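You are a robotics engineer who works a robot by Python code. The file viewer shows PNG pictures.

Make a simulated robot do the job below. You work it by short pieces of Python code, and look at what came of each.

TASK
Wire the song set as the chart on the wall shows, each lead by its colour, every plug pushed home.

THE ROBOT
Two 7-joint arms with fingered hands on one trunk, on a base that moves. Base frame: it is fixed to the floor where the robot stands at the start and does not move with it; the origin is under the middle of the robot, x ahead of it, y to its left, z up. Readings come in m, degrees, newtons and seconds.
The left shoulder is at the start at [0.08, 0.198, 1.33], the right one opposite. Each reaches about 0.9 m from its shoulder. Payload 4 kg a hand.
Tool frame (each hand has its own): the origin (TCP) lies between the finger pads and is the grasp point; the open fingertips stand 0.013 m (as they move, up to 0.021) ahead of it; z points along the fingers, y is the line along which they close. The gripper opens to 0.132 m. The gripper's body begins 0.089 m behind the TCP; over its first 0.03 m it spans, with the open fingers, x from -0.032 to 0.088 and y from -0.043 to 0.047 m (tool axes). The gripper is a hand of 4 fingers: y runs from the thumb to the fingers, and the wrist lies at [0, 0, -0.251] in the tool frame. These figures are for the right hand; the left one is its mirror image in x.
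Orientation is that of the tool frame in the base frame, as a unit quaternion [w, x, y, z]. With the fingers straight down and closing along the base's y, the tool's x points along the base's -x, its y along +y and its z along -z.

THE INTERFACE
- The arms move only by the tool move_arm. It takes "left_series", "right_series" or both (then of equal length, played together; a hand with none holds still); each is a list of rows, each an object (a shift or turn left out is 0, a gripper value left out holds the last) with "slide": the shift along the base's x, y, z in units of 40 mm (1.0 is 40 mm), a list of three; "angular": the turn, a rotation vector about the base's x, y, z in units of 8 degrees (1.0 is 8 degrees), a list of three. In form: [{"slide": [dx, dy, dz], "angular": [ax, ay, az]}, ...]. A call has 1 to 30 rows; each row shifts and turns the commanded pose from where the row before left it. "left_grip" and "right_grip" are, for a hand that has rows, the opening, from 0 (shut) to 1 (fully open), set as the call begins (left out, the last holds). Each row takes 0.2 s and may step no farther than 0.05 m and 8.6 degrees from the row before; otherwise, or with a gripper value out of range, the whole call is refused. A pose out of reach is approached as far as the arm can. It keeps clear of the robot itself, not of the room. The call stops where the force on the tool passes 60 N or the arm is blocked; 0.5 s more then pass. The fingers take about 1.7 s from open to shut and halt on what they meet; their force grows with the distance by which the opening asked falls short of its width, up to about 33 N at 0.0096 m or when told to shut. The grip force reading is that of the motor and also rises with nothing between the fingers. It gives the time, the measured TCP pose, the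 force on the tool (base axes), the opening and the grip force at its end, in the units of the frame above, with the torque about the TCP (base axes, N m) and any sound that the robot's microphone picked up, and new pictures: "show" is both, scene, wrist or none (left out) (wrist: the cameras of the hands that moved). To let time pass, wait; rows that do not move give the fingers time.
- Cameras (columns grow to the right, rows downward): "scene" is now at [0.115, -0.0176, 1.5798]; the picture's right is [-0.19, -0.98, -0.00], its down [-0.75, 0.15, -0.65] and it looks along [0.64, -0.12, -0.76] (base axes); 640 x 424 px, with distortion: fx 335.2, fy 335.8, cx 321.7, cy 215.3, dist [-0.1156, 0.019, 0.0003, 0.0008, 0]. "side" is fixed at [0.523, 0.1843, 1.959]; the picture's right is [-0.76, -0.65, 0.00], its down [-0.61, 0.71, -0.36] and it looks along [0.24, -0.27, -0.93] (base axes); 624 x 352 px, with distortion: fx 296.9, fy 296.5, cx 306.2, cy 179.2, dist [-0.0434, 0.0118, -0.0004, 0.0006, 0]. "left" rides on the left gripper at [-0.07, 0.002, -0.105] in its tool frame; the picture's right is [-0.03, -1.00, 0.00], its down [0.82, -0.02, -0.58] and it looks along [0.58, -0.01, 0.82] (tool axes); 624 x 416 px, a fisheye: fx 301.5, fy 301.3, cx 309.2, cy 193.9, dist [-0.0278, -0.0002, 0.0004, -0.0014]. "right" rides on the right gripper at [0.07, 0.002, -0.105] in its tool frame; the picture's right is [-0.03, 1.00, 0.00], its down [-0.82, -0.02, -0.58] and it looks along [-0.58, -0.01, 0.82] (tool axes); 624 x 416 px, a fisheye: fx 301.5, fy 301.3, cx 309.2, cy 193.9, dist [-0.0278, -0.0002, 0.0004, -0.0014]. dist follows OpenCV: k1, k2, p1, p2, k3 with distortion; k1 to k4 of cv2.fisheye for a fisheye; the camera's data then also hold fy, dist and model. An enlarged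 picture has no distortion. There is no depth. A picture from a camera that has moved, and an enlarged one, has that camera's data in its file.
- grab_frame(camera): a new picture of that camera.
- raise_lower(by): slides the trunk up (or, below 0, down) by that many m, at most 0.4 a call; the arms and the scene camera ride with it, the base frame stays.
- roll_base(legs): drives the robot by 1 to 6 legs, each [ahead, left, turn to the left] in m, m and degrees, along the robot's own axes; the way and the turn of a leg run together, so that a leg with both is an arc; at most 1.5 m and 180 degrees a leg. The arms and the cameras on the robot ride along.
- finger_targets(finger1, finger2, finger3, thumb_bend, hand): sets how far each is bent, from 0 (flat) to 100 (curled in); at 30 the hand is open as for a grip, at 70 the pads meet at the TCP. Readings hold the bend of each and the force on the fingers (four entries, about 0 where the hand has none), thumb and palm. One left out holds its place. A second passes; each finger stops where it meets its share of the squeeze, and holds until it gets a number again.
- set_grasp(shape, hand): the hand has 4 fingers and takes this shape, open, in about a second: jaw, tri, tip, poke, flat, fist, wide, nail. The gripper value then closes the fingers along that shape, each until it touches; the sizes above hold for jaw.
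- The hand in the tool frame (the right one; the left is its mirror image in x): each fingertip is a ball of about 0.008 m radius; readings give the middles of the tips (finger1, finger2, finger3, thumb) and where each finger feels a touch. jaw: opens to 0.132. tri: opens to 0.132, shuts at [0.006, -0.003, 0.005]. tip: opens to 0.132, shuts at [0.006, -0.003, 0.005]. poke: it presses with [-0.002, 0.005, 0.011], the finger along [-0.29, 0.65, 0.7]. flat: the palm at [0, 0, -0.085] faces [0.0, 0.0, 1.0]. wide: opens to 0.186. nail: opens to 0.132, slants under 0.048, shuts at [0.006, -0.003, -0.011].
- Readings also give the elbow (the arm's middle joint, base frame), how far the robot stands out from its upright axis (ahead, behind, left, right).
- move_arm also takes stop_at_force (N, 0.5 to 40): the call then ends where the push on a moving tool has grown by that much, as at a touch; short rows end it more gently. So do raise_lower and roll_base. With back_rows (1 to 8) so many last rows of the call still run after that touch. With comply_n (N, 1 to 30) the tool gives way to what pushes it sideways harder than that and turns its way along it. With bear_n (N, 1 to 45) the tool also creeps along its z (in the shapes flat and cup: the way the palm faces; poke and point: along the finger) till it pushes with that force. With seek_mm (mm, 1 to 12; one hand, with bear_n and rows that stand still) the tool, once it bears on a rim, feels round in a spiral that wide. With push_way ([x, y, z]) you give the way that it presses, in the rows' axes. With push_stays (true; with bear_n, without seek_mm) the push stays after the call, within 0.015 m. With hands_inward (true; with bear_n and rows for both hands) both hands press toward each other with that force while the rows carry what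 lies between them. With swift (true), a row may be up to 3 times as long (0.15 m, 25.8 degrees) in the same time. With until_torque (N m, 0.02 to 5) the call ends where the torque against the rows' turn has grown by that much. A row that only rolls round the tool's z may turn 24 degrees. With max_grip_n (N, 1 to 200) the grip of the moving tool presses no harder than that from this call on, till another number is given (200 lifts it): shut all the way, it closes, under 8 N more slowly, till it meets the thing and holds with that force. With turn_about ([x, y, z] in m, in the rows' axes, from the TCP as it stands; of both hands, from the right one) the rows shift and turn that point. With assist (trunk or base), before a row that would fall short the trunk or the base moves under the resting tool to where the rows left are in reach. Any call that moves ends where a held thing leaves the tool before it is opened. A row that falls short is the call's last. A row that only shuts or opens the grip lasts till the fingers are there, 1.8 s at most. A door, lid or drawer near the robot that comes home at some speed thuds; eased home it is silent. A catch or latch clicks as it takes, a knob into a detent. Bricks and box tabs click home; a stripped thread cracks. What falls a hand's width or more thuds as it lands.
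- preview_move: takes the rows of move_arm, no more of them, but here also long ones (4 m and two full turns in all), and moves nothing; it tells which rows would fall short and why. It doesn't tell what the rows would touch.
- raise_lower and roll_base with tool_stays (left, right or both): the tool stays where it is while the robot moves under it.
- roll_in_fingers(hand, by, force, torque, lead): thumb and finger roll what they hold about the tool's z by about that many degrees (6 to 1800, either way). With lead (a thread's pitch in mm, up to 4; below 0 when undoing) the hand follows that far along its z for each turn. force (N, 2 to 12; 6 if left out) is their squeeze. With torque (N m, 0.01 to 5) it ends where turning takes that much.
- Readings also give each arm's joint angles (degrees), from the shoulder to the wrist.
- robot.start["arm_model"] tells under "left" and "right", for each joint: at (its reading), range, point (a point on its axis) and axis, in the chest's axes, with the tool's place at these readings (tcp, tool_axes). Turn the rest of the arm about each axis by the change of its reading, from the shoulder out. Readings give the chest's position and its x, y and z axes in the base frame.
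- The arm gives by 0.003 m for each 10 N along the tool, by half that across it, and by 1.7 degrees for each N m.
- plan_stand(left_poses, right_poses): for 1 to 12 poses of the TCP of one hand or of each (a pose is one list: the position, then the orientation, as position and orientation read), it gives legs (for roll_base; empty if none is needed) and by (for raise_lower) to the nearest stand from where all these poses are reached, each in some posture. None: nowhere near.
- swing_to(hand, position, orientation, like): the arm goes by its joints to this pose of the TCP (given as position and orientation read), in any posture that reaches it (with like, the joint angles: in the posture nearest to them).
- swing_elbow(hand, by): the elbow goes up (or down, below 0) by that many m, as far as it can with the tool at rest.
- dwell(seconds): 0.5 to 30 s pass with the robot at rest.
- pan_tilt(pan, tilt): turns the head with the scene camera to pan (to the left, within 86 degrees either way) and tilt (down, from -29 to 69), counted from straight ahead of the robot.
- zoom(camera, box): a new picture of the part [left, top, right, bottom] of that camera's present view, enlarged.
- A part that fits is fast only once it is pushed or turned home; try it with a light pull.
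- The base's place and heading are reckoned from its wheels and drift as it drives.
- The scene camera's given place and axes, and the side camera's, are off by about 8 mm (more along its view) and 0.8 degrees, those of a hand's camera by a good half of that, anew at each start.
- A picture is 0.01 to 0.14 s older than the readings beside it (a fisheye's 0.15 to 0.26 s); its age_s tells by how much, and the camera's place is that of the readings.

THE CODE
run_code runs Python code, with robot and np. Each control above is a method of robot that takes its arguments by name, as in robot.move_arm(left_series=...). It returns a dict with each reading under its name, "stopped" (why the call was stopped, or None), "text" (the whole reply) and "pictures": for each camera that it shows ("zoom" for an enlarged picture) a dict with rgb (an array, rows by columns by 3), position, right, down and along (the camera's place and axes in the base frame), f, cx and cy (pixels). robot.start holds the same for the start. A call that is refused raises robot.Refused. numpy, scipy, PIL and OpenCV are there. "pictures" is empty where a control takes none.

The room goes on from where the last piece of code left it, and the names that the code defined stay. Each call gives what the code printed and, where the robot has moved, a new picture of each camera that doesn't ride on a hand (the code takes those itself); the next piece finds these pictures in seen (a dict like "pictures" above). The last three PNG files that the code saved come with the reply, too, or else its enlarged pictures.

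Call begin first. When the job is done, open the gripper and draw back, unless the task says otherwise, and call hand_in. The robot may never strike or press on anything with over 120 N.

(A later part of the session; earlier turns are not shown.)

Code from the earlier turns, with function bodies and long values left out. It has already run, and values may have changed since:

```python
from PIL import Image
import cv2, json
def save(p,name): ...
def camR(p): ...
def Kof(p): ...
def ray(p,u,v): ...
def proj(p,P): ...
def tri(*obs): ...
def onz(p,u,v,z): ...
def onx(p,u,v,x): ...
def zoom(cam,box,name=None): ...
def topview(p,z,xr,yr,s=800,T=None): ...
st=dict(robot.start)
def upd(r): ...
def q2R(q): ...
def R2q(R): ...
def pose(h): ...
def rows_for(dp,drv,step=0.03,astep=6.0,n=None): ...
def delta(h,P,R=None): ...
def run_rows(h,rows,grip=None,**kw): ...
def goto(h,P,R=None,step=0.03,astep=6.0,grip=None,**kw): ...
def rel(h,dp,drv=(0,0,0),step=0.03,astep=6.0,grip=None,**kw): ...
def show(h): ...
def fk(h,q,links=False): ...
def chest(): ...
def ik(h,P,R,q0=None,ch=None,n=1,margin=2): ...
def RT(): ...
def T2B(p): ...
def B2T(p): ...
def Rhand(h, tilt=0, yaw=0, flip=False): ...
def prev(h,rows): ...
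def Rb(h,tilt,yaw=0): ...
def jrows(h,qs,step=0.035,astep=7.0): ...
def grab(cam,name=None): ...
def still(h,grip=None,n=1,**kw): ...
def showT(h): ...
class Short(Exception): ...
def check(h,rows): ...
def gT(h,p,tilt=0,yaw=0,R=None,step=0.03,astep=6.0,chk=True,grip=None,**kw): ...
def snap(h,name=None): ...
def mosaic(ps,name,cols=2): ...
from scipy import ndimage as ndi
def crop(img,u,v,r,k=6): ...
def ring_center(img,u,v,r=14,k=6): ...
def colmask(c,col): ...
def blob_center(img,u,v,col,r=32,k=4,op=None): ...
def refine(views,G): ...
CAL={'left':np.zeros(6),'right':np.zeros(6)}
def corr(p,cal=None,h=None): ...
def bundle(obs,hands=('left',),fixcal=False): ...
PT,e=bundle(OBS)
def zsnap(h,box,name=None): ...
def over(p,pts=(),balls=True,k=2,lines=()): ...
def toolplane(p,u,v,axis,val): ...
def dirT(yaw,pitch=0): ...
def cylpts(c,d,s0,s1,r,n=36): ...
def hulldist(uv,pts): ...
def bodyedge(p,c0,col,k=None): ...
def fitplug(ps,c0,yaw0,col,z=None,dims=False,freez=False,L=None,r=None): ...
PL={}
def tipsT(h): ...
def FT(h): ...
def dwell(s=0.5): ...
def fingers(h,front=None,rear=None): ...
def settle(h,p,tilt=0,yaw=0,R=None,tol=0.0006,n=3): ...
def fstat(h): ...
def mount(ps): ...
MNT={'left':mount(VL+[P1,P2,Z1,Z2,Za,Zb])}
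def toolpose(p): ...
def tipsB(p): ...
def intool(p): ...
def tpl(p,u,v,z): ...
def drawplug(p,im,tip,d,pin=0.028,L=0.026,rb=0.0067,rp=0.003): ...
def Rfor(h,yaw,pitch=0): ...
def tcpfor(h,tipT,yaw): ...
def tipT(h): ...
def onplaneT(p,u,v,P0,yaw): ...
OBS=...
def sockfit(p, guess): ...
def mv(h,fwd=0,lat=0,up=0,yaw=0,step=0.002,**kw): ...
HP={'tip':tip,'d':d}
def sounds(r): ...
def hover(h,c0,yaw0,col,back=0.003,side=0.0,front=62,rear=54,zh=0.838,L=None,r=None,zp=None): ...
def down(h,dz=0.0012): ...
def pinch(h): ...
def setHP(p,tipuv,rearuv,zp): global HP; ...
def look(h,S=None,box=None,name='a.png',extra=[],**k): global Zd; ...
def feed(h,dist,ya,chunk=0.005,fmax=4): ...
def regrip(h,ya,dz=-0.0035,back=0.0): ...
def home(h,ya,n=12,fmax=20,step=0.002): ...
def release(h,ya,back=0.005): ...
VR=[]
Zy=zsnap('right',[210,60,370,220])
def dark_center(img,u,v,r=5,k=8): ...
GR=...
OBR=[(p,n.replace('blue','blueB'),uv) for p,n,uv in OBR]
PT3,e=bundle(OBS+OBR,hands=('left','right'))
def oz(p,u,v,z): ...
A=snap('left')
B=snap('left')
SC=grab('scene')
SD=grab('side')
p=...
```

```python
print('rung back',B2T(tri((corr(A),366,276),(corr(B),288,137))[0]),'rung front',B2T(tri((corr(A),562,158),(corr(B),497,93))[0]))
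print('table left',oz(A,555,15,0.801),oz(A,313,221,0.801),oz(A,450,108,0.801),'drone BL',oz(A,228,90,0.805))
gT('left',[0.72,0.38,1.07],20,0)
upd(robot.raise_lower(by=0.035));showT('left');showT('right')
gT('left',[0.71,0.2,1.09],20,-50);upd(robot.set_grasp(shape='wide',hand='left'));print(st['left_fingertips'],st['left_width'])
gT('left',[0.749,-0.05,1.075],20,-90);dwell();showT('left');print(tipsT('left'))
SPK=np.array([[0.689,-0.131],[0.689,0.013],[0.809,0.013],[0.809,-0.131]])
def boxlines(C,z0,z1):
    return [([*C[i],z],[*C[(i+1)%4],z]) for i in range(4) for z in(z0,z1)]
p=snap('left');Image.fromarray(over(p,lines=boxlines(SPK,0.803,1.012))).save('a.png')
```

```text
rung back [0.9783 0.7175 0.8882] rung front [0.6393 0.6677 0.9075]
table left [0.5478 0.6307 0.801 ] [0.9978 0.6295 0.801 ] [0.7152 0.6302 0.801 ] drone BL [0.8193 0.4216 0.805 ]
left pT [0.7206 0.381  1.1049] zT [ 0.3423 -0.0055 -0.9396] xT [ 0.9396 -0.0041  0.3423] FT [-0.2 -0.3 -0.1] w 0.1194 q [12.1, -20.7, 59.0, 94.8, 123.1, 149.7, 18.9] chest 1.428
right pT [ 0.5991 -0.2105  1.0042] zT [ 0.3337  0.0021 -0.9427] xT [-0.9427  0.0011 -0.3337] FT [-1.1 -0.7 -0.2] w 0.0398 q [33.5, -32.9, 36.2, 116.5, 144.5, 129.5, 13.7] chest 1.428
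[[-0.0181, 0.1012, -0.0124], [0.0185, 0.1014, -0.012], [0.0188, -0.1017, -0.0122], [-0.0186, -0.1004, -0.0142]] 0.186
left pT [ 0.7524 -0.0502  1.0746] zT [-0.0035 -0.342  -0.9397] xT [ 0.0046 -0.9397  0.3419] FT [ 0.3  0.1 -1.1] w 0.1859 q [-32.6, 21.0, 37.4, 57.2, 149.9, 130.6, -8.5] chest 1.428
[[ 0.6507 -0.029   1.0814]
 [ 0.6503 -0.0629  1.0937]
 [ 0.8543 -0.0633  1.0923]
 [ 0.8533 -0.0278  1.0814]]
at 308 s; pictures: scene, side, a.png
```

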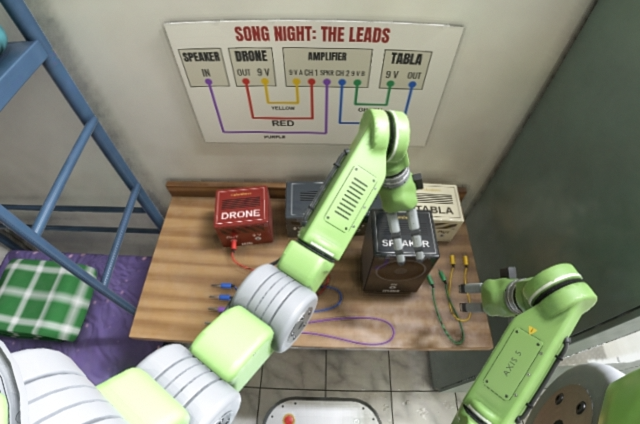

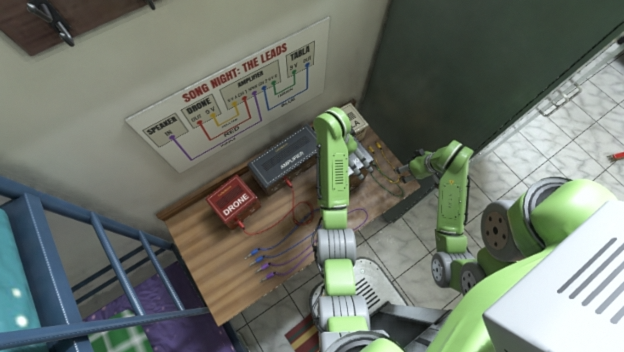

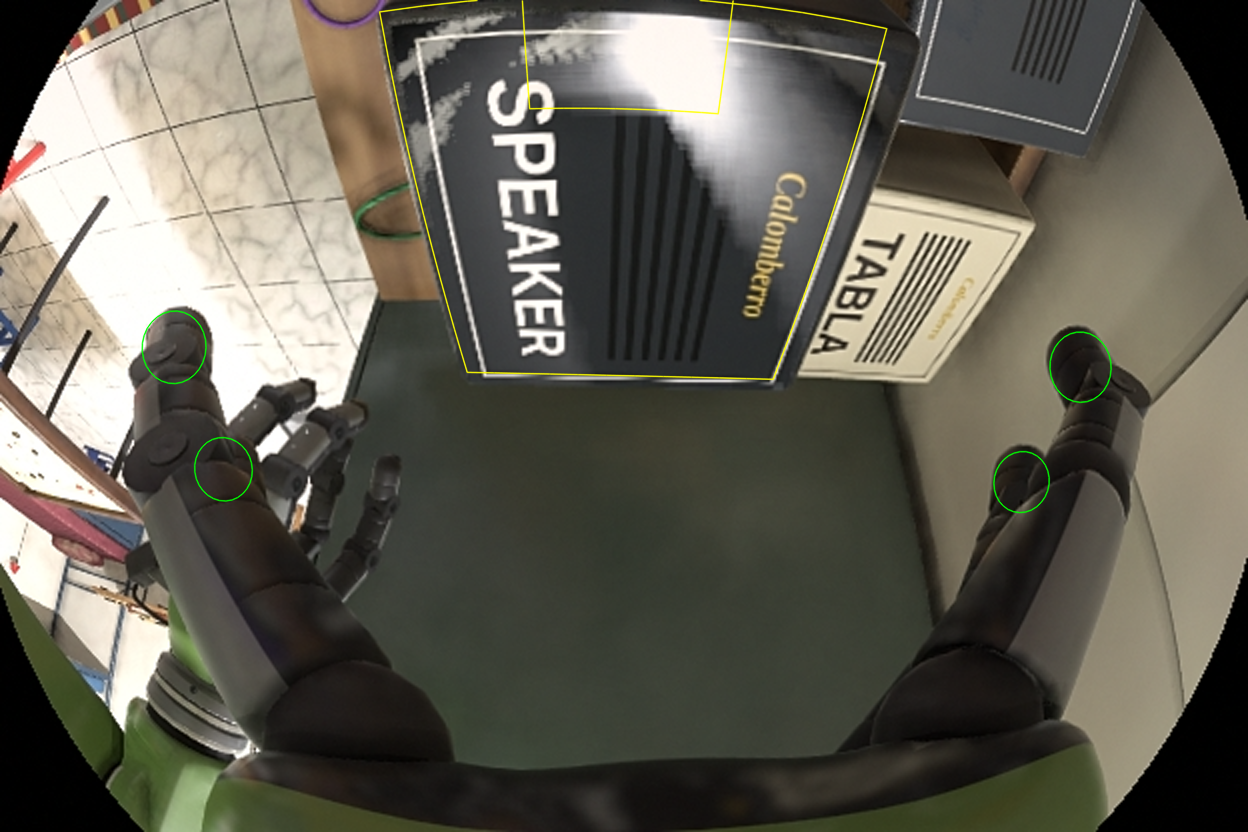

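```python
for z in(1.008,1.015,1.022):
    print(z,[oz(p,u/2,v/2,z)[:2] for u,v in[(380,8),(918,38),(795,389),(470,383)]])
gT('left',[0.7525,-0.058,1.03],20,-90,step=0.01)
r=gT('left',[0.7525,-0.060,0.988],20,-90,step=0.004,stop_at_force=5);dwell();showT('left');fstat('left')
p=snap('left','a.png')
```

```text
1.008 [array([0.6878, 0.0125]), array([0.8204, 0.011 ]), array([ 0.8226, -0.1436]), array([ 0.6874, -0.1446])]
1.015 [array([0.6907, 0.0147]), array([0.8167, 0.0132]), array([ 0.8188, -0.1337]), array([ 0.6904, -0.1346])]
1.022 [array([0.6936, 0.0168]), array([0.813 , 0.0154]), array([ 0.8149, -0.1237]), array([ 0.6933, -0.1245])]
left pT [ 0.7512 -0.0604  0.9901] zT [ 0.0009 -0.3455 -0.9384] xT [ 0.0022 -0.9384  0.3455] FT [-0.4 -0.3 -0.4] w 0.1859 q [-33.6, 22.2, 26.5, 55.3, 159.7, 112.7, -0.6] chest 1.428
bend [2.0, 2.0, 2.0, 0.0] ff [0.0, 0.1, 0.0, 0.0, 0.0, 0.1] gf 0.0 tips [[-0.018, 0.1017, -0.0133], [0.018, 0.1023, -0.0132], [0.0189, -0.1017, -0.0125], [-0.0182, -0.1009, -0.0144]] F [-0.4 -0.3 -0.4]
at 313 s; pictures: scene, side, a.png
```

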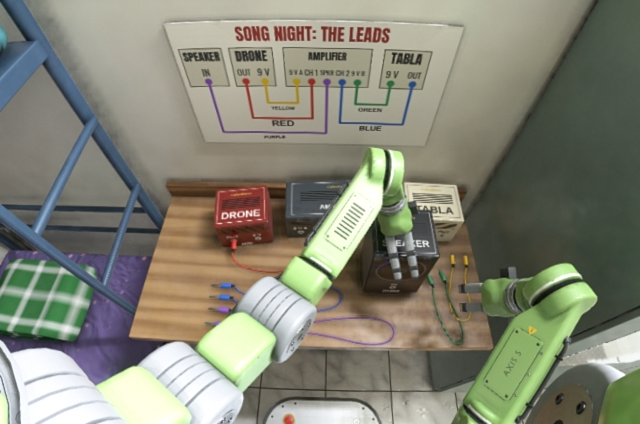

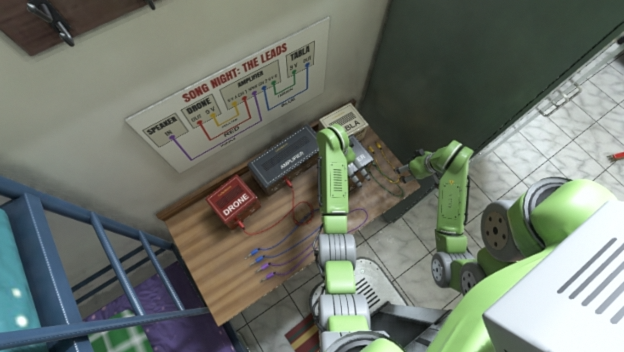

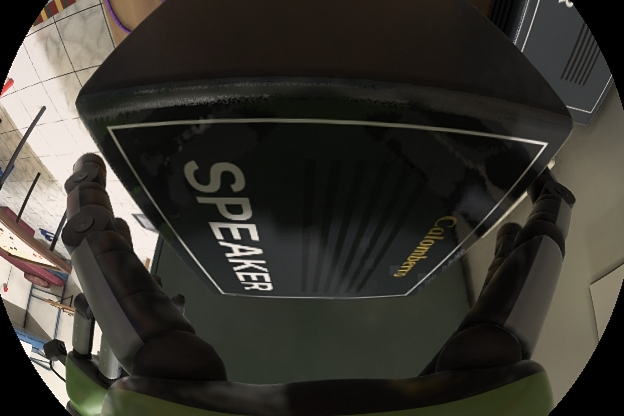

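```python
rel('left',T2B([0.0025,0,-0.002]))
r=still('left',0.0,n=9,max_grip_n=200);dwell();fstat('left');print(st['left_width'],[l for l in r['text'].split('\n') if 'touch' in l],st['left_ft_torque'])
SPKpose=(B2T(pose('left')[0]),pose('left')[1]);print(SPKpose)
A=snap('left')
for i in range(4):
    r=rel('left',[0,0,0.005],step=0.0025);dwell();print(B2T(pose('left')[0]),FT('left'),st['left_finger forces'],B2T(st['left_ft_torque']).round(2))
    if r['stopped']: break
B=snap('left');C=snap('right');mosaic([A,B,C],'a.png')
```

```text
bend [31.0, 32.0, 33.0, 34.0] ff [48.0, 38.6, 44.2, 0.0, 41.4, 0.0] gf 33.2 tips [[-0.0184, 0.0731, 0.0004], [0.0185, 0.0726, 0.0031], [0.0177, -0.0701, 0.0043], [-0.0182, -0.0746, 0.0015]] F [ 0.  -0.1  3.8]
0.117 ['left_touch: [[-0.0191, 0.066, -0.0383], [0.018, 0.0656, -0.0251], [0.018, -0.0643, -0.0246], [-0.019, -0.0639, -0.039]]'] [0.0, 0.29, -0.06]
(array([ 0.7538, -0.0606,  0.9907]), array([[-0.2392, -0.9662, -0.0959],
       [-0.9056,  0.2576, -0.3369],
       [ 0.3503,  0.0062, -0.9366]]))
[ 0.753  -0.0595  0.9903] [ 4.5 -1.2 -4.9] [42.4, 39.2, 46.5, 0.1, 37.5, 0.1] [-0.18  0.23 -0.11]
[ 0.7531 -0.0599  0.9908] [ -0.3  -0.6 -21. ] [44.6, 39.1, 42.2, 0.1, 40.8, 0.0] [-0.18  0.12  0.  ]
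[ 0.7535 -0.0602  1.0027] [ -0.1  -0.3 -20.2] [44.8, 38.7, 41.9, 0.0, 42.0, 0.1] [-0.07  0.01 -0.02]
[ 0.754  -0.0598  1.0076] [ -0.3   0.5 -22.1] [44.9, 38.6, 41.8, 0.1, 42.0, 0.0] [-0.08 -0.   -0.01]
at 322 s; pictures: scene, side, a.png
```

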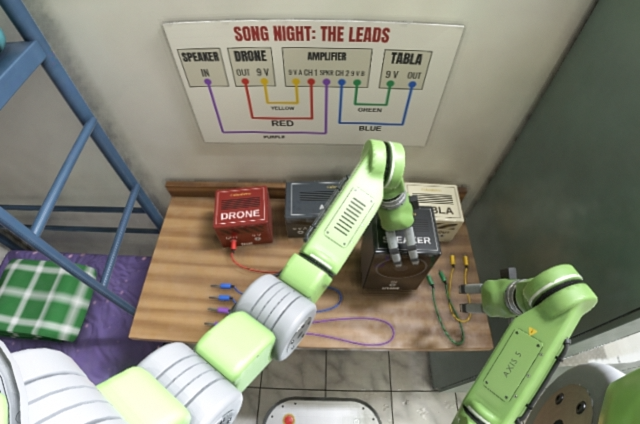

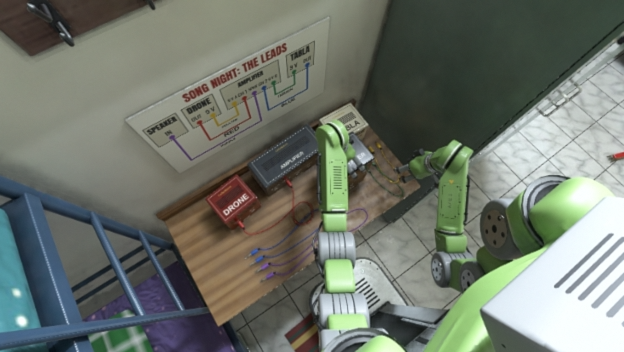

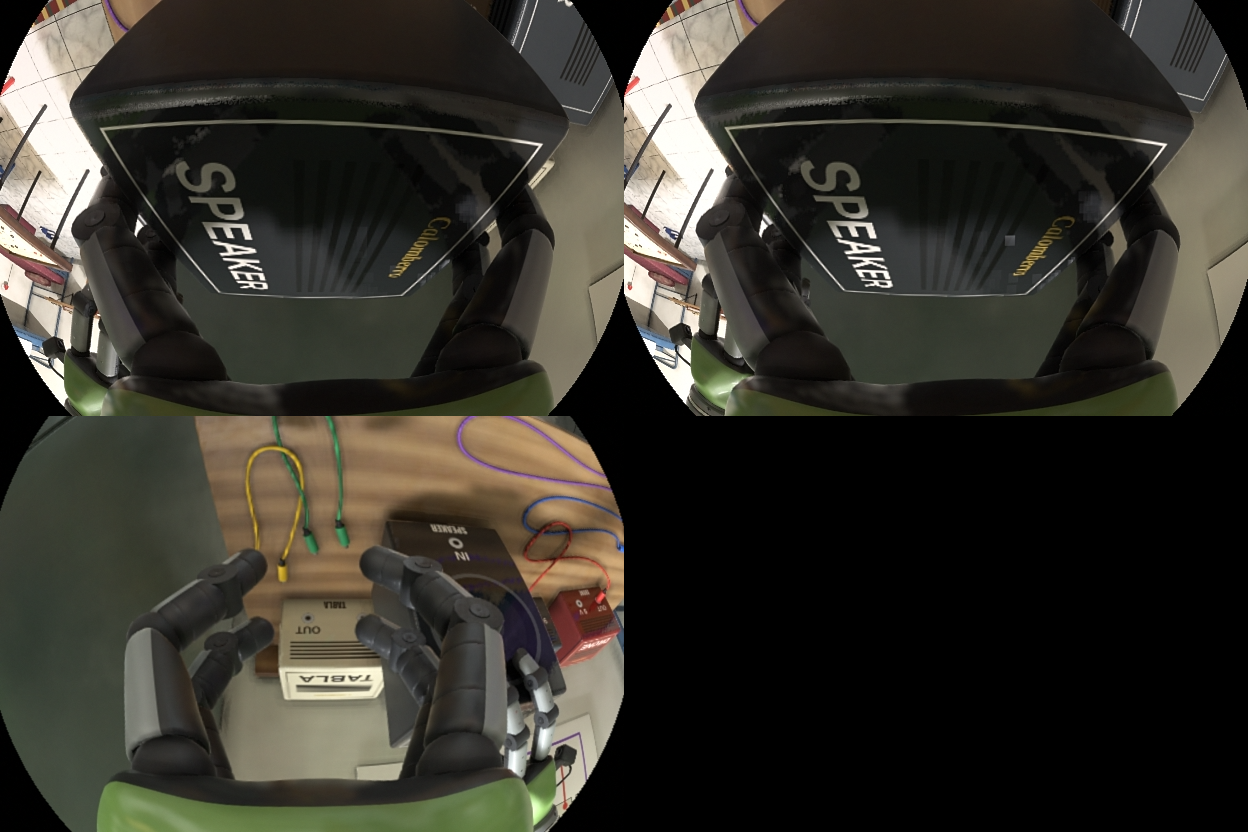

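```python
def diffimg(a,b,box):
    l,t,r_,bt=box;ga=cv2.cvtColor(a['rgb'].astype(np.uint8),cv2.COLOR_RGB2GRAY)[t:bt,l:r_].astype(np.float32);gb=cv2.cvtColor(b['rgb'].astype(np.uint8),cv2.COLOR_RGB2GRAY)[t:bt,l:r_].astype(np.float32)
    return np.round(cv2.phaseCorrelate(ga,gb)[0],2)
dwell(2);print(diffimg(B,snap('left'),(170,150,290,300)))
for p_,y in[([0.752,-0.06,1.048],-90),([0.71,0.03,1.048],-78),([0.69,0.2,1.048],-50)]:
    r=gT('left',p_,20,y,step=0.008,astep=2.0);showT('left');C=snap('left');print(diffimg(B,C,(170,150,290,300)),st['left_finger forces'])
    if r['stopped']: break
mosaic([B,C],'a.png')
```

```text
[0.02 0.01]
left pT [ 0.7514 -0.0615  1.0511] zT [-0.0029 -0.3376 -0.9413] xT [ 0.0033 -0.9413  0.3376] FT [ -0.6   0.4 -21.5] w 0.1158 q [-33.8, 21.9, 33.6, 57.0, 152.6, 125.2, -5.0] chest 1.427
[ 0.01 -0.34] [44.2, 38.3, 41.6, 0.0, 41.3, 0.0]
left pT [0.7088 0.0327 1.0456] zT [ 0.0744 -0.3343 -0.9395] xT [ 0.194  -0.9193  0.3424] FT [  0.6  -0.5 -21.5] w 0.1157 q [-28.0, -1.6, 44.6, 77.1, 145.8, 134.4, -3.5] chest 1.427
[ 0.14 -0.64] [43.4, 37.8, 41.0, 0.0, 40.5, 0.1]
left pT [0.6899 0.1988 1.0476] zT [ 0.2178 -0.2591 -0.941 ] xT [ 0.6032 -0.7222  0.3385] FT [ -0.7  -1.  -21.9] w 0.1157 q [-9.3, -22.7, 50.5, 96.6, 140.0, 139.2, 2.1] chest 1.429
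[ 0.36 -1.48] [42.7, 37.4, 40.7, 0.1, 39.6, 0.0]
at 335 s; pictures: scene, side, a.png
```

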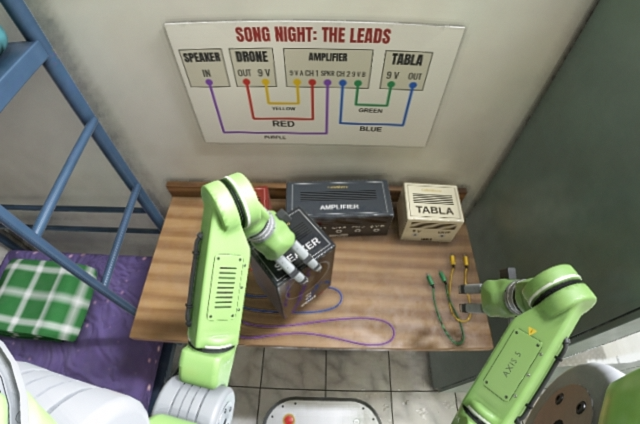

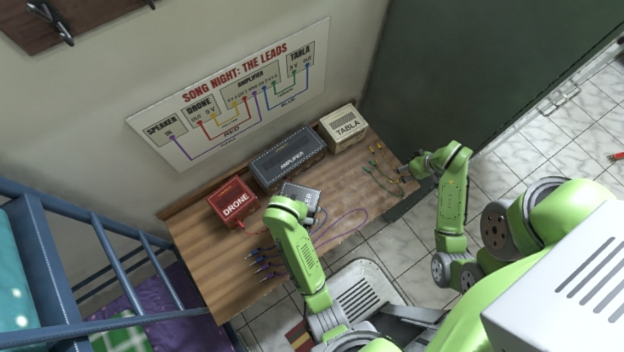

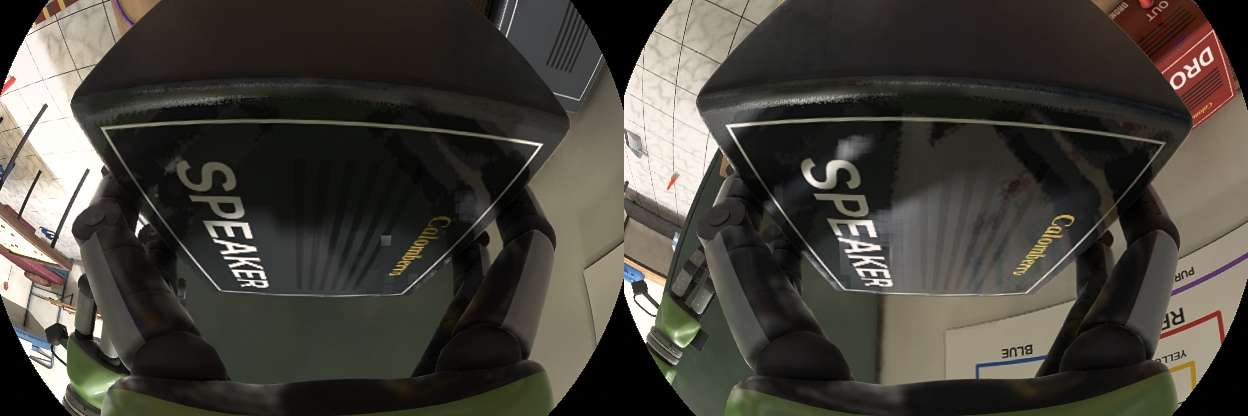

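```python
for p_,y in[([0.69,0.38,1.048],-20),([0.715,0.515,1.048],0),([0.795,0.532,1.04],0),([0.795,0.532,1.003],0)]:
    r=gT('left',p_,20,y,step=0.009,astep=2.0);showT('left');C=snap('left');print(diffimg(B,C,(170,150,290,300)),st['left_finger forces'])
    if r['stopped']: break
def setdown(h):
    for i in range(16):
        r=rel(h,[0,0,-0.002],step=0.001);r2=dwell();sounds(r);sounds(r2);print(round(pose(h)[0][2],4),FT(h))
        if FT(h)[2]>-3: break
if not r['stopped']: setdown('left')
mosaic([snap('left'),zoom('side',[150,150,320,330])],'a.png')
```

```text
left pT [0.6894 0.3774 1.0482] zT [ 0.3182 -0.1187 -0.9406] xT [ 0.8834 -0.3229  0.3396] FT [ -0.2   0.4 -22.3] w 0.1158 q [17.8, -25.3, 49.6, 100.8, 139.2, 139.5, 4.8] chest 1.429
[ 0.77 -2.29] [42.3, 36.5, 40.2, 0.0, 38.5, 0.1]
left pT [0.7157 0.517  1.0491] zT [ 0.3419 -0.0021 -0.9397] xT [0.9397 0.0036 0.3419] FT [ -0.1   0.2 -21.7] w 0.1158 q [33.4, -10.8, 45.1, 89.8, 140.6, 135.7, 11.0] chest 1.429
[ 0.68 -3.46] [41.7, 35.8, 40.1, 0.0, 37.8, 0.1]
left pT [0.7962 0.5322 1.0372] zT [ 0.3472  0.0022 -0.9378] xT [0.9378 0.0006 0.3472] FT [ -0.2  -0.1 -21.5] w 0.1158 q [29.2, 5.6, 36.2, 77.2, 145.6, 125.4, 20.4] chest 1.428
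[ 0.92 -3.53] [41.4, 35.7, 39.7, 0.0, 37.5, 0.0]
left pT [0.7923 0.5305 1.003 ] zT [ 0.3472  0.0022 -0.9378] xT [0.9378 0.0006 0.3472] FT [  0.   -0.5 -21. ] w 0.1158 q [29.3, 5.0, 32.2, 77.2, 149.6, 118.4, 23.5] chest 1.428
[ 0.88 -3.71] [41.1, 35.8, 39.9, 0.0, 37.3, 0.0]
1.0027 [  0.8  -0.3 -22.1]
1.0008 [  0.1  -0.1 -21.2]
0.9997 [  0.7  -0.8 -21.9]
0.9969 [  0.8  -0.4 -21.3]
0.9937 [ -1.1  -0.4 -21.3]
0.9926 [ -0.6   0.4 -19.1]
0.9924 [ -1.8   1.7 -15.7]
0.9934 [ -2.4   0.6 -11.5]
0.9932 [-1.7  2.  -9.3]
0.9918 [-4.   2.8 -4.5]
0.9918 [-3.7  3.9 -0.9]
at 361 s; pictures: scene, side, a.png
```

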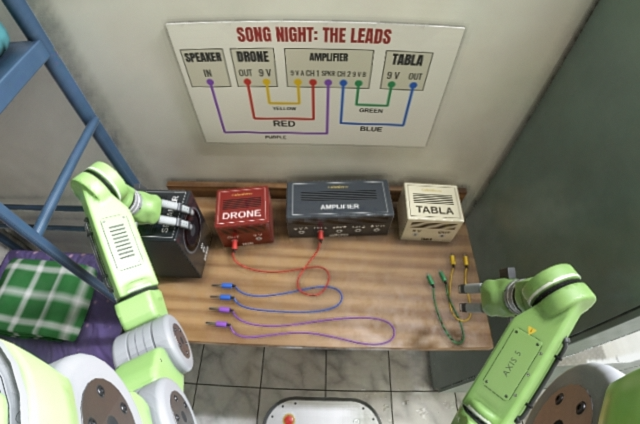

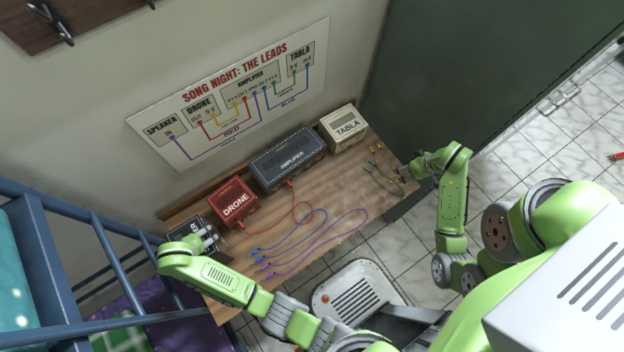

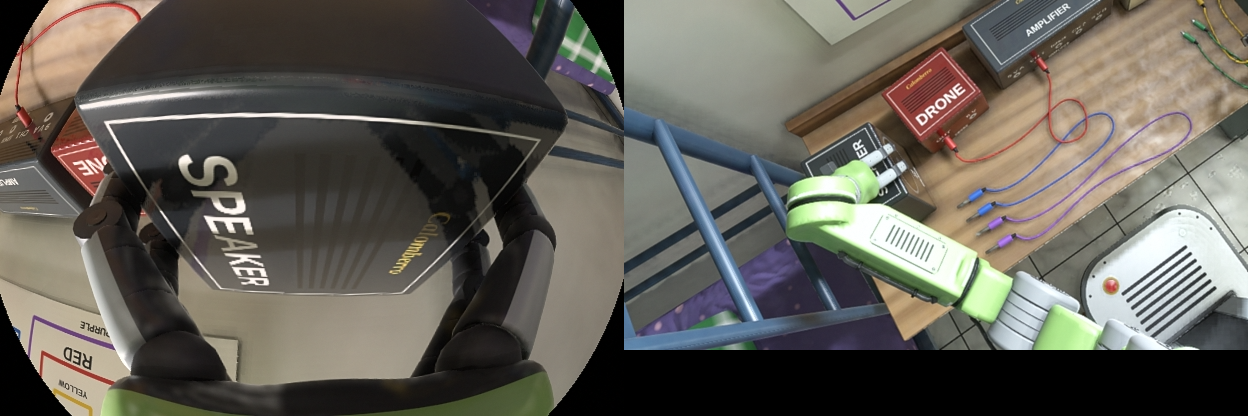

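```python
PARK=B2T(pose('left')[0]);print(PARK)
r=still('left',0.85,n=5);sounds(r);dwell();fstat('left');print(st['stands out'])
r=rel('left',[0,0,0.075],step=0.008,stop_at_force=6);dwell();PK=snap('left');showT('left')
gT('left',[0.72,0.40,1.07],20,0);upd(robot.set_grasp(shape='jaw',hand='left'));still('left',0.3)
gT('left',[0.68,0.36,1.0],20,0)
upd(robot.raise_lower(by=-0.05));showT('left');showT('right')
gT('right',[0.74,-0.24,0.90],0,-4);showT('right');print(st['stands out'])
DC=dict(L=0.023,r=0.0062,zp=0.8062)
cc,yy,p=hover('right',[0.7895,-0.252,0.8062],-3.6,'yellow',back=0.003,front=63,rear=63,**DC);print(st['stands out'])
mosaic([PK,over(p,[cc],k=1)],'a.png')
```

```text
[0.7921 0.5331 0.9918]
bend [18.0, 18.0, 18.0, 12.0] ff [0.0, 0.0, 0.0, 0.0, 0.0, 0.1] gf 0.1 tips [[-0.018, 0.0873, -0.0033], [0.0184, 0.0871, -0.003], [0.0181, -0.087, -0.0028], [-0.018, -0.0871, -0.0025]] F [ 0.3 -0.8 -0.3]
[0.58, 0.275, 0.513, 0.393]
left pT [0.7939 0.5307 1.0566] zT [ 0.3449  0.0055 -0.9386] xT [ 0.9387 -0.002   0.3448] FT [ 0.4  0.7 -0.1] w 0.1571 q [29.2, 6.3, 38.1, 76.7, 143.3, 129.0, 18.2] chest 1.429
left pT [0.6796 0.361  0.9528] zT [ 0.344  -0.0026 -0.939 ] xT [ 0.939  -0.0006  0.344 ] FT [ 0.2 -0.7  0. ] w 0.0397 q [9.6, -24.9, 34.9, 109.8, 140.2, 123.8, 38.7] chest 1.379
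right pT [ 0.5977 -0.2105  0.9541] zT [ 0.3356  0.0027 -0.942 ] xT [-0.942  -0.0008 -0.3356] FT [-0.3 -0.3  0.6] w 0.0398 q [33.6, -32.5, 35.2, 116.9, 144.7, 129.3, 13.7] chest 1.379
right pT [ 0.7401 -0.2419  0.8997] zT [-0.0022  0.0018 -1.    ] xT [-0.9976  0.0698  0.0023] FT [0.  0.6 0.6] w 0.0398 q [20.6, 6.9, 29.6, 70.3, 128.9, 136.2, 21.9] chest 1.379
[0.561, 0.275, 0.309, 0.423]
yellow c [ 0.788  -0.2531  0.8062] yaw -4.4 L 0.0230 r 0.0062 rms mm 0.32
corr [-0.0013 -0.0005  0.    ] [ 0.1  0.1 -0.6]
[0.591, 0.275, 0.309, 0.43]
at 386 s; pictures: scene, side, a.png
```

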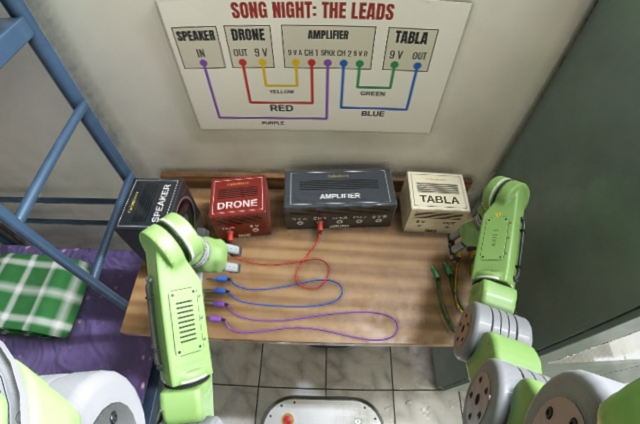

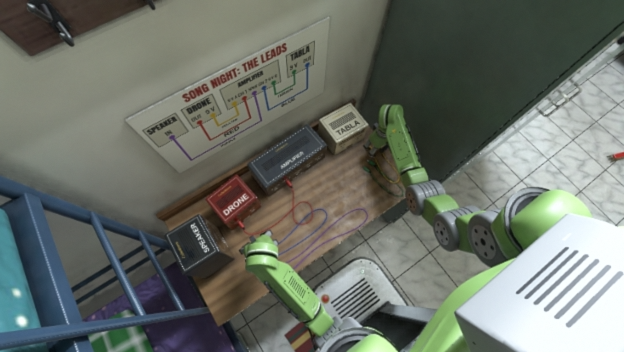

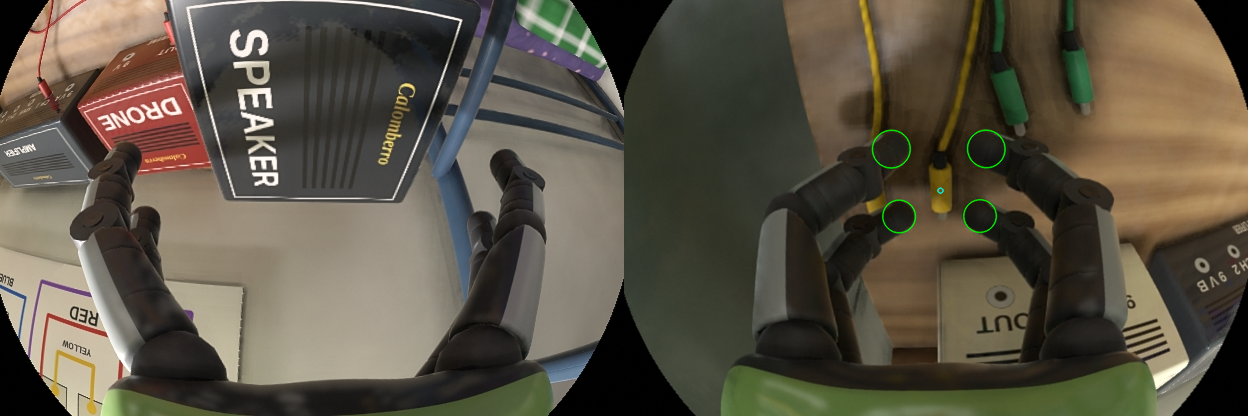

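```python
down('right',0.0012);p1=snap('right');pinch('right')
BOXR=[250,150,380,280]
Za=zsnap('right',BOXR)
rel('right',[0,0,0.02],step=0.004);dwell();fstat('right');Zb=zsnap('right',BOXR)
mosaic([over(Za,k=1),over(Zb,k=1)],'a.png')
```

```text
down z 0.8152 [-0.9 -0.6  0.1] [0.0, 0.0, 0.0, 0.1, 0.1, 0.0]
bend [63.0, 68.0, 68.0, 63.0] ff [0.1, 9.3, 9.6, 0.0, 0.1, 0.0] gf 9.0 tips [[0.018, 0.0204, 0.005], [-0.0185, 0.0107, 0.0057], [-0.0178, -0.0108, 0.0079], [0.0186, -0.0206, 0.0055]] F [-0.8 -0.2  1.8]
z 0.8167 0.8172377158679798
bend [63.0, 68.0, 68.0, 63.0] ff [0.0, 8.0, 8.2, 0.1, 0.1, 0.0] gf 7.8 tips [[0.018, 0.0204, 0.005], [-0.0185, 0.0107, 0.0057], [-0.0178, -0.0108, 0.0079], [0.0186, -0.0206, 0.0055]] F [0.6 0.9 0.2]
at 394 s; pictures: scene, side, a.png
```

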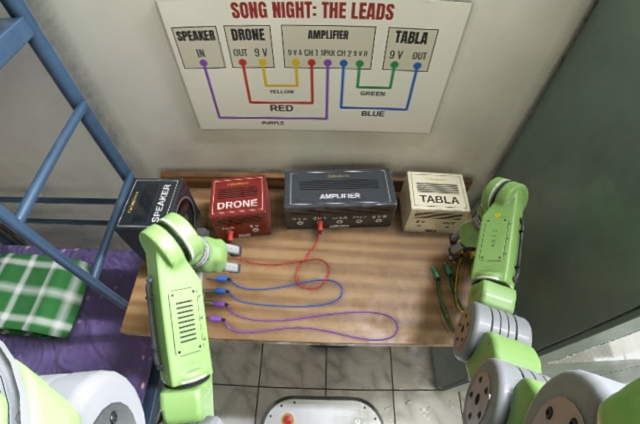

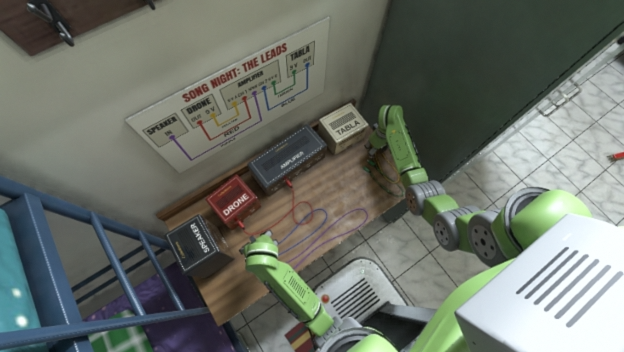

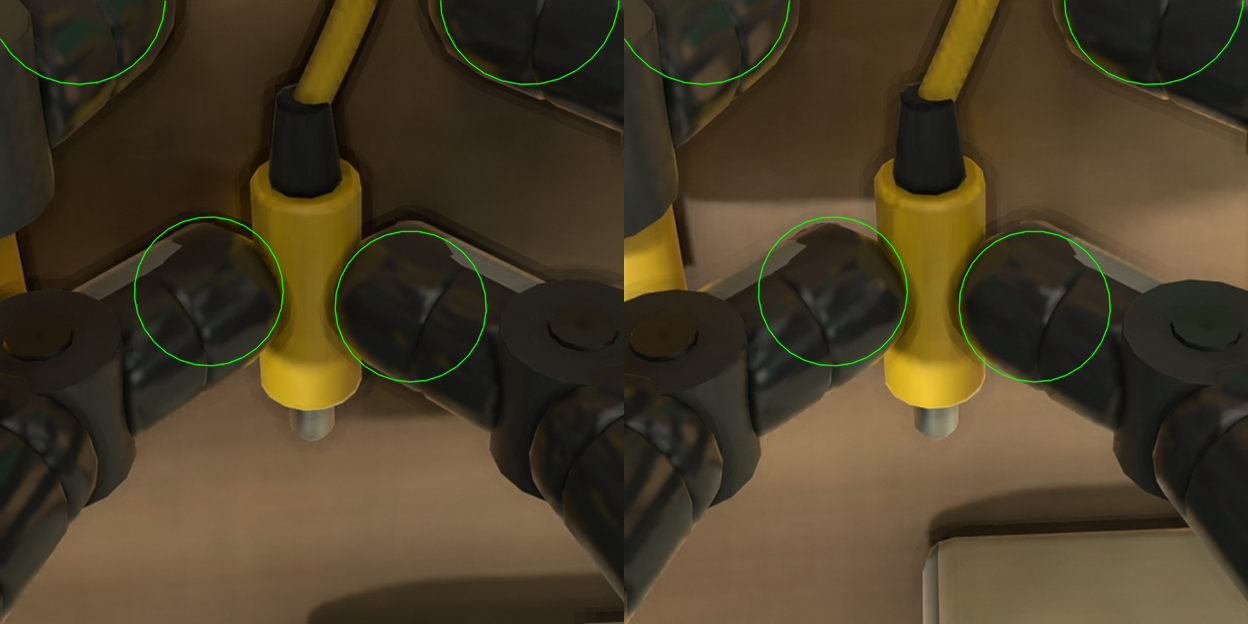

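```python
setHP(Zb,(312,424),(306,184),0.0103)
for i in range(3):
    dwell(3);Zc=zsnap('right',BOXR);print(st['right_finger forces'],diffimg(Zb,Zc,(265,70,360,220)))
mosaic([drawplug(Zc,over(Zc,k=1,balls=False),HP['tip'],HP['d'],pin=0.008,L=0.023,rb=0.006,rp=0.0025)],'a.png',1)
```

```text
{'tip': array([-0.04  ,  0.    ,  0.0103]), 'd': array([-1.    ,  0.0042,  0.    ])} 0.0342515598583359
[0.0, 8.0, 8.1, 0.0, 0.1, 0.0] [ 0.05 -0.06]
[0.0, 8.0, 8.2, 0.0, 0.1, 0.1] [0.05 0.02]
[0.0, 7.9, 8.3, 0.0, 0.0, 0.0] [ 0.04 -0.03]
at 403 s; pictures: scene, side, a.png
```

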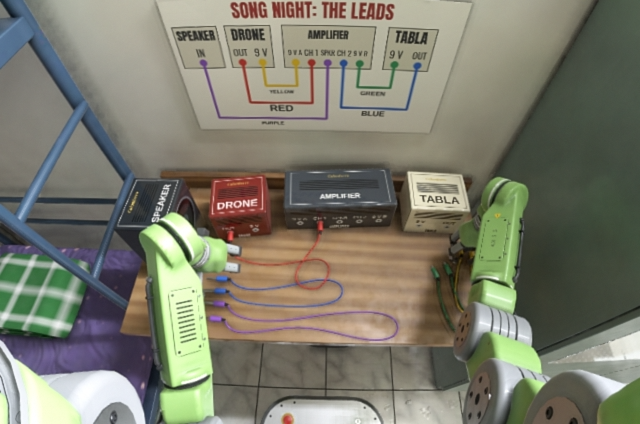

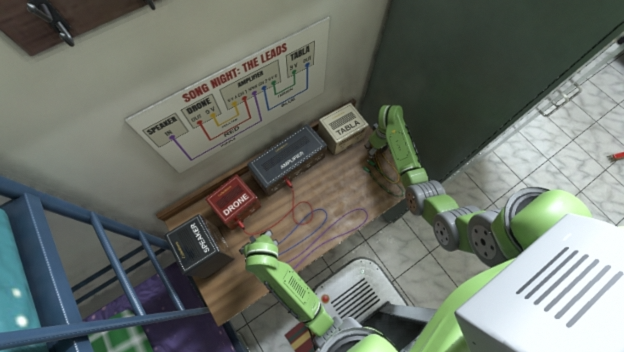

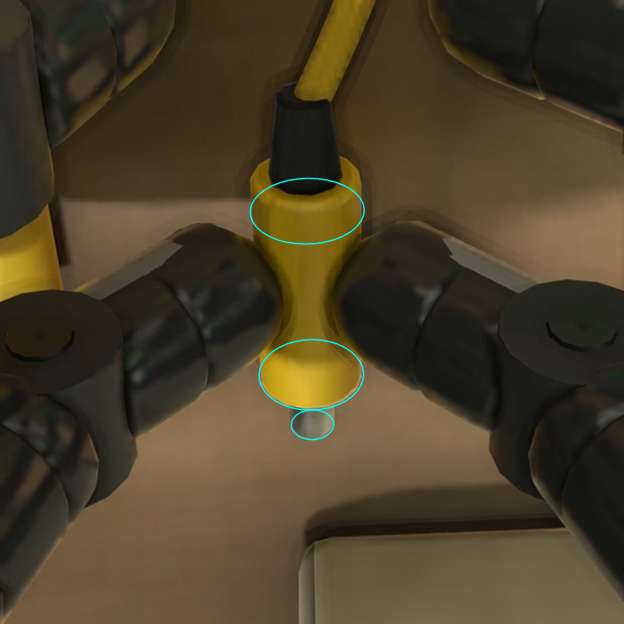

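```python
gT('left',[0.62,0.44,0.96],20,0)
ps=[]
for p_,t,y in[([0.77,-0.245,0.95],10,0),([0.81,-0.2,1.04],25,0),([0.83,-0.08,1.07],30,0)]:
    r=gT('right',p_,t,y,step=0.012,astep=3);showT('right');print(st['right_finger forces'][1:3]);ps.append(zoom('side',[270,100,430,220]))
mosaic(ps+[zoom('scene',[300,180,520,330])],'a.png')
```

```text
right pT [ 0.7689 -0.2453  0.9509] zT [ 0.1652 -0.0024 -0.9863] xT [-0.9863 -0.0003 -0.1652] FT [ 0.1 -0.2 -0.2] w 0.0245 q [21.6, 5.8, 32.5, 76.8, 133.5, 134.6, 19.3] chest 1.381
[7.3, 7.8]
right pT [ 0.8092 -0.2005  1.0395] zT [ 0.4231  0.0036 -0.9061] xT [-0.906  -0.0042 -0.4232] FT [-0.3 -0.1 -0.3] w 0.0245 q [17.3, 2.9, 36.1, 90.0, 139.3, 132.2, 27.3] chest 1.381
[6.9, 7.5]
right pT [ 0.8311 -0.0792  1.069 ] zT [ 0.4993 -0.0045 -0.8664] xT [-0.8664  0.007  -0.4993] FT [ 0.4  0.5 -0.2] w 0.0245 q [-0.4, 2.7, 36.3, 94.8, 132.6, 130.4, 43.1] chest 1.381
[6.6, 7.1]
at 412 s; pictures: scene, side, a.png
```

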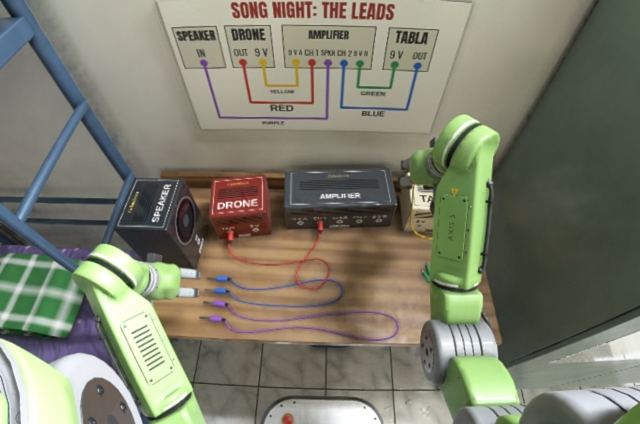

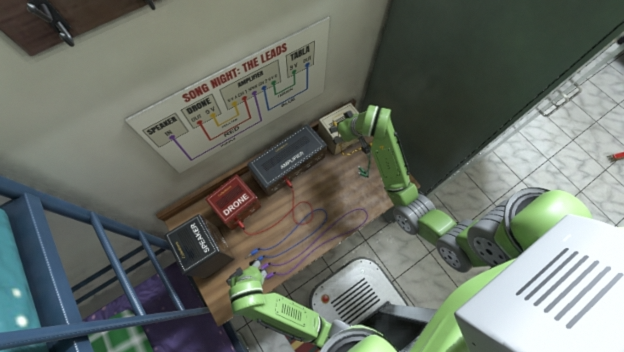

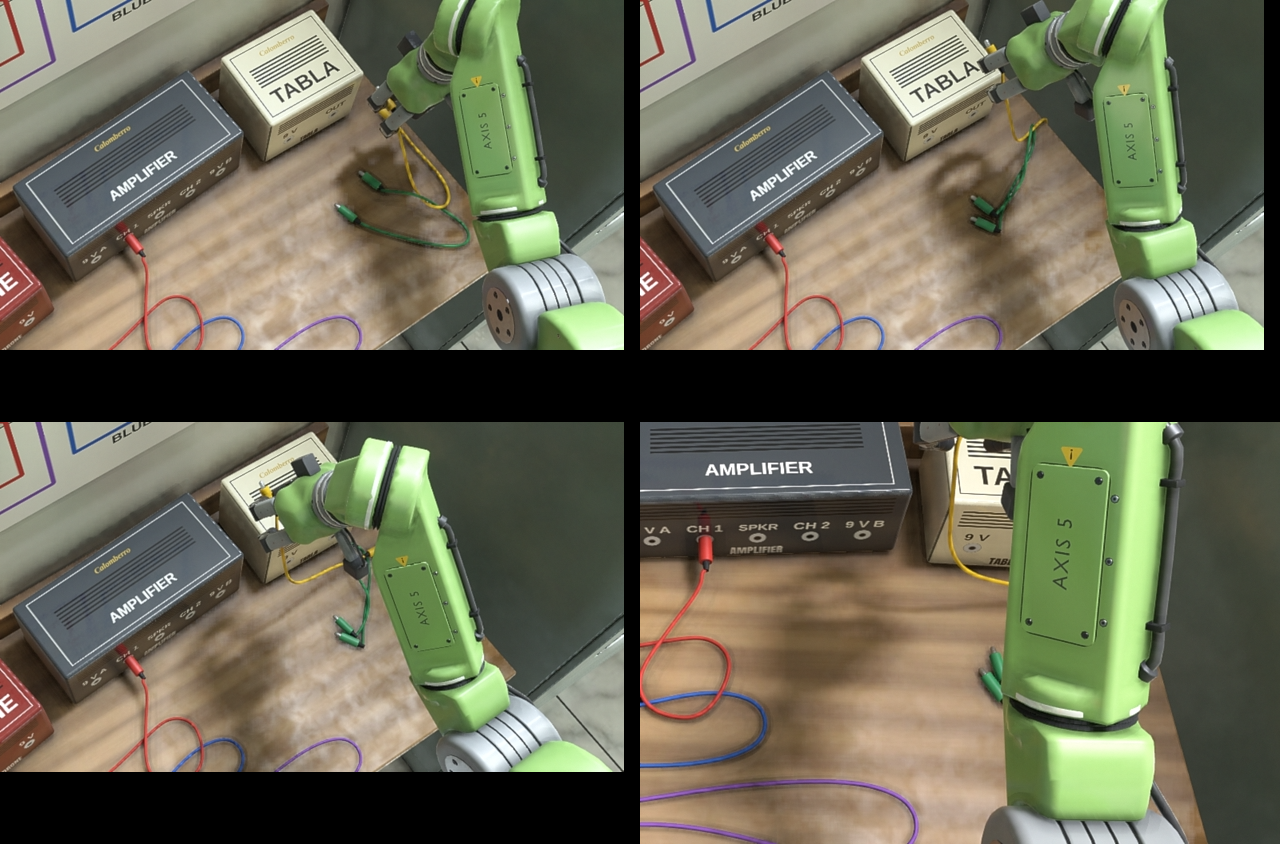

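```python
a=zoom('side',[335,125,395,185]);b=snap('right')
gT('left',[0.64,0.25,0.97],20,-30,grip=1.0);gT('left',[0.66,0.08,0.96],25,-62);dwell();showT('left');c=snap('left');d=zsnap('left',[230,110,400,280])
mosaic([a,b,c,d],'a.png')
```

```text
left pT [0.6609 0.0819 0.9594] zT [ 0.1989 -0.3768 -0.9047] xT [ 0.4311 -0.7954  0.426 ] FT [-0.1  0.8  0.3] w 0.1315 q [-25.4, -16.3, 34.0, 101.7, 152.9, 121.5, 17.2] chest 1.38
at 416 s; pictures: scene, side, a.png
```

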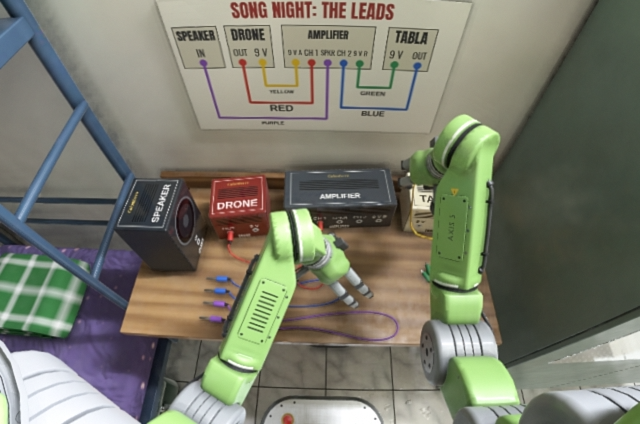

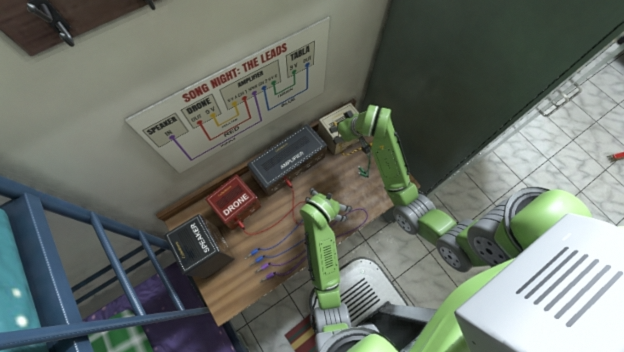

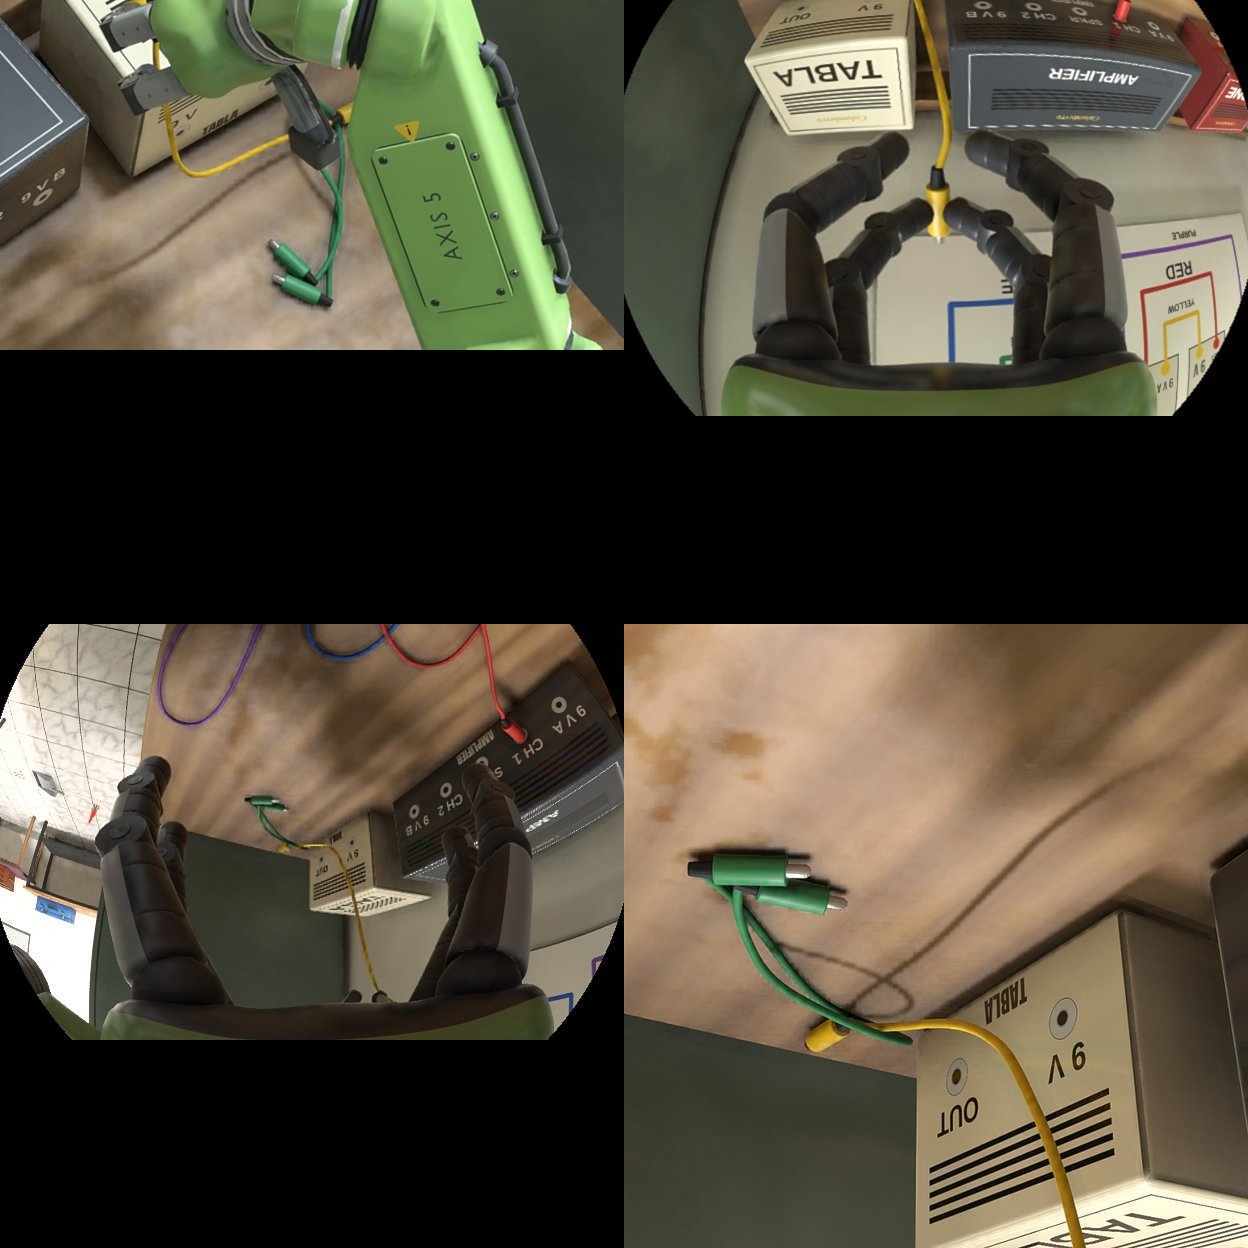

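```python
ps=[]
for p_ in([0.83,-0.05,1.07],[0.83,-0.02,1.07],[0.83,0.01,1.07],[0.83,0.04,1.07]):
    r=gT('right',p_,30,0,step=0.006);dwell();print(FT('right'),st['right_finger forces'][1:3]);ps.append(zsnap('left',[230,130,380,260]))
    if r['stopped']: break
mosaic(ps,'a.png')
```

```text
[-0.1  0.6 -0.9] [6.6, 6.9]
[-0.1  0.4 -0.9] [6.5, 6.7]
[-0.  -0.2  0.2] [6.5, 6.5]
[ 0.2 -0.4 -0.1] [0.0, 0.0]
at 424 s; pictures: scene, side, a.png
```

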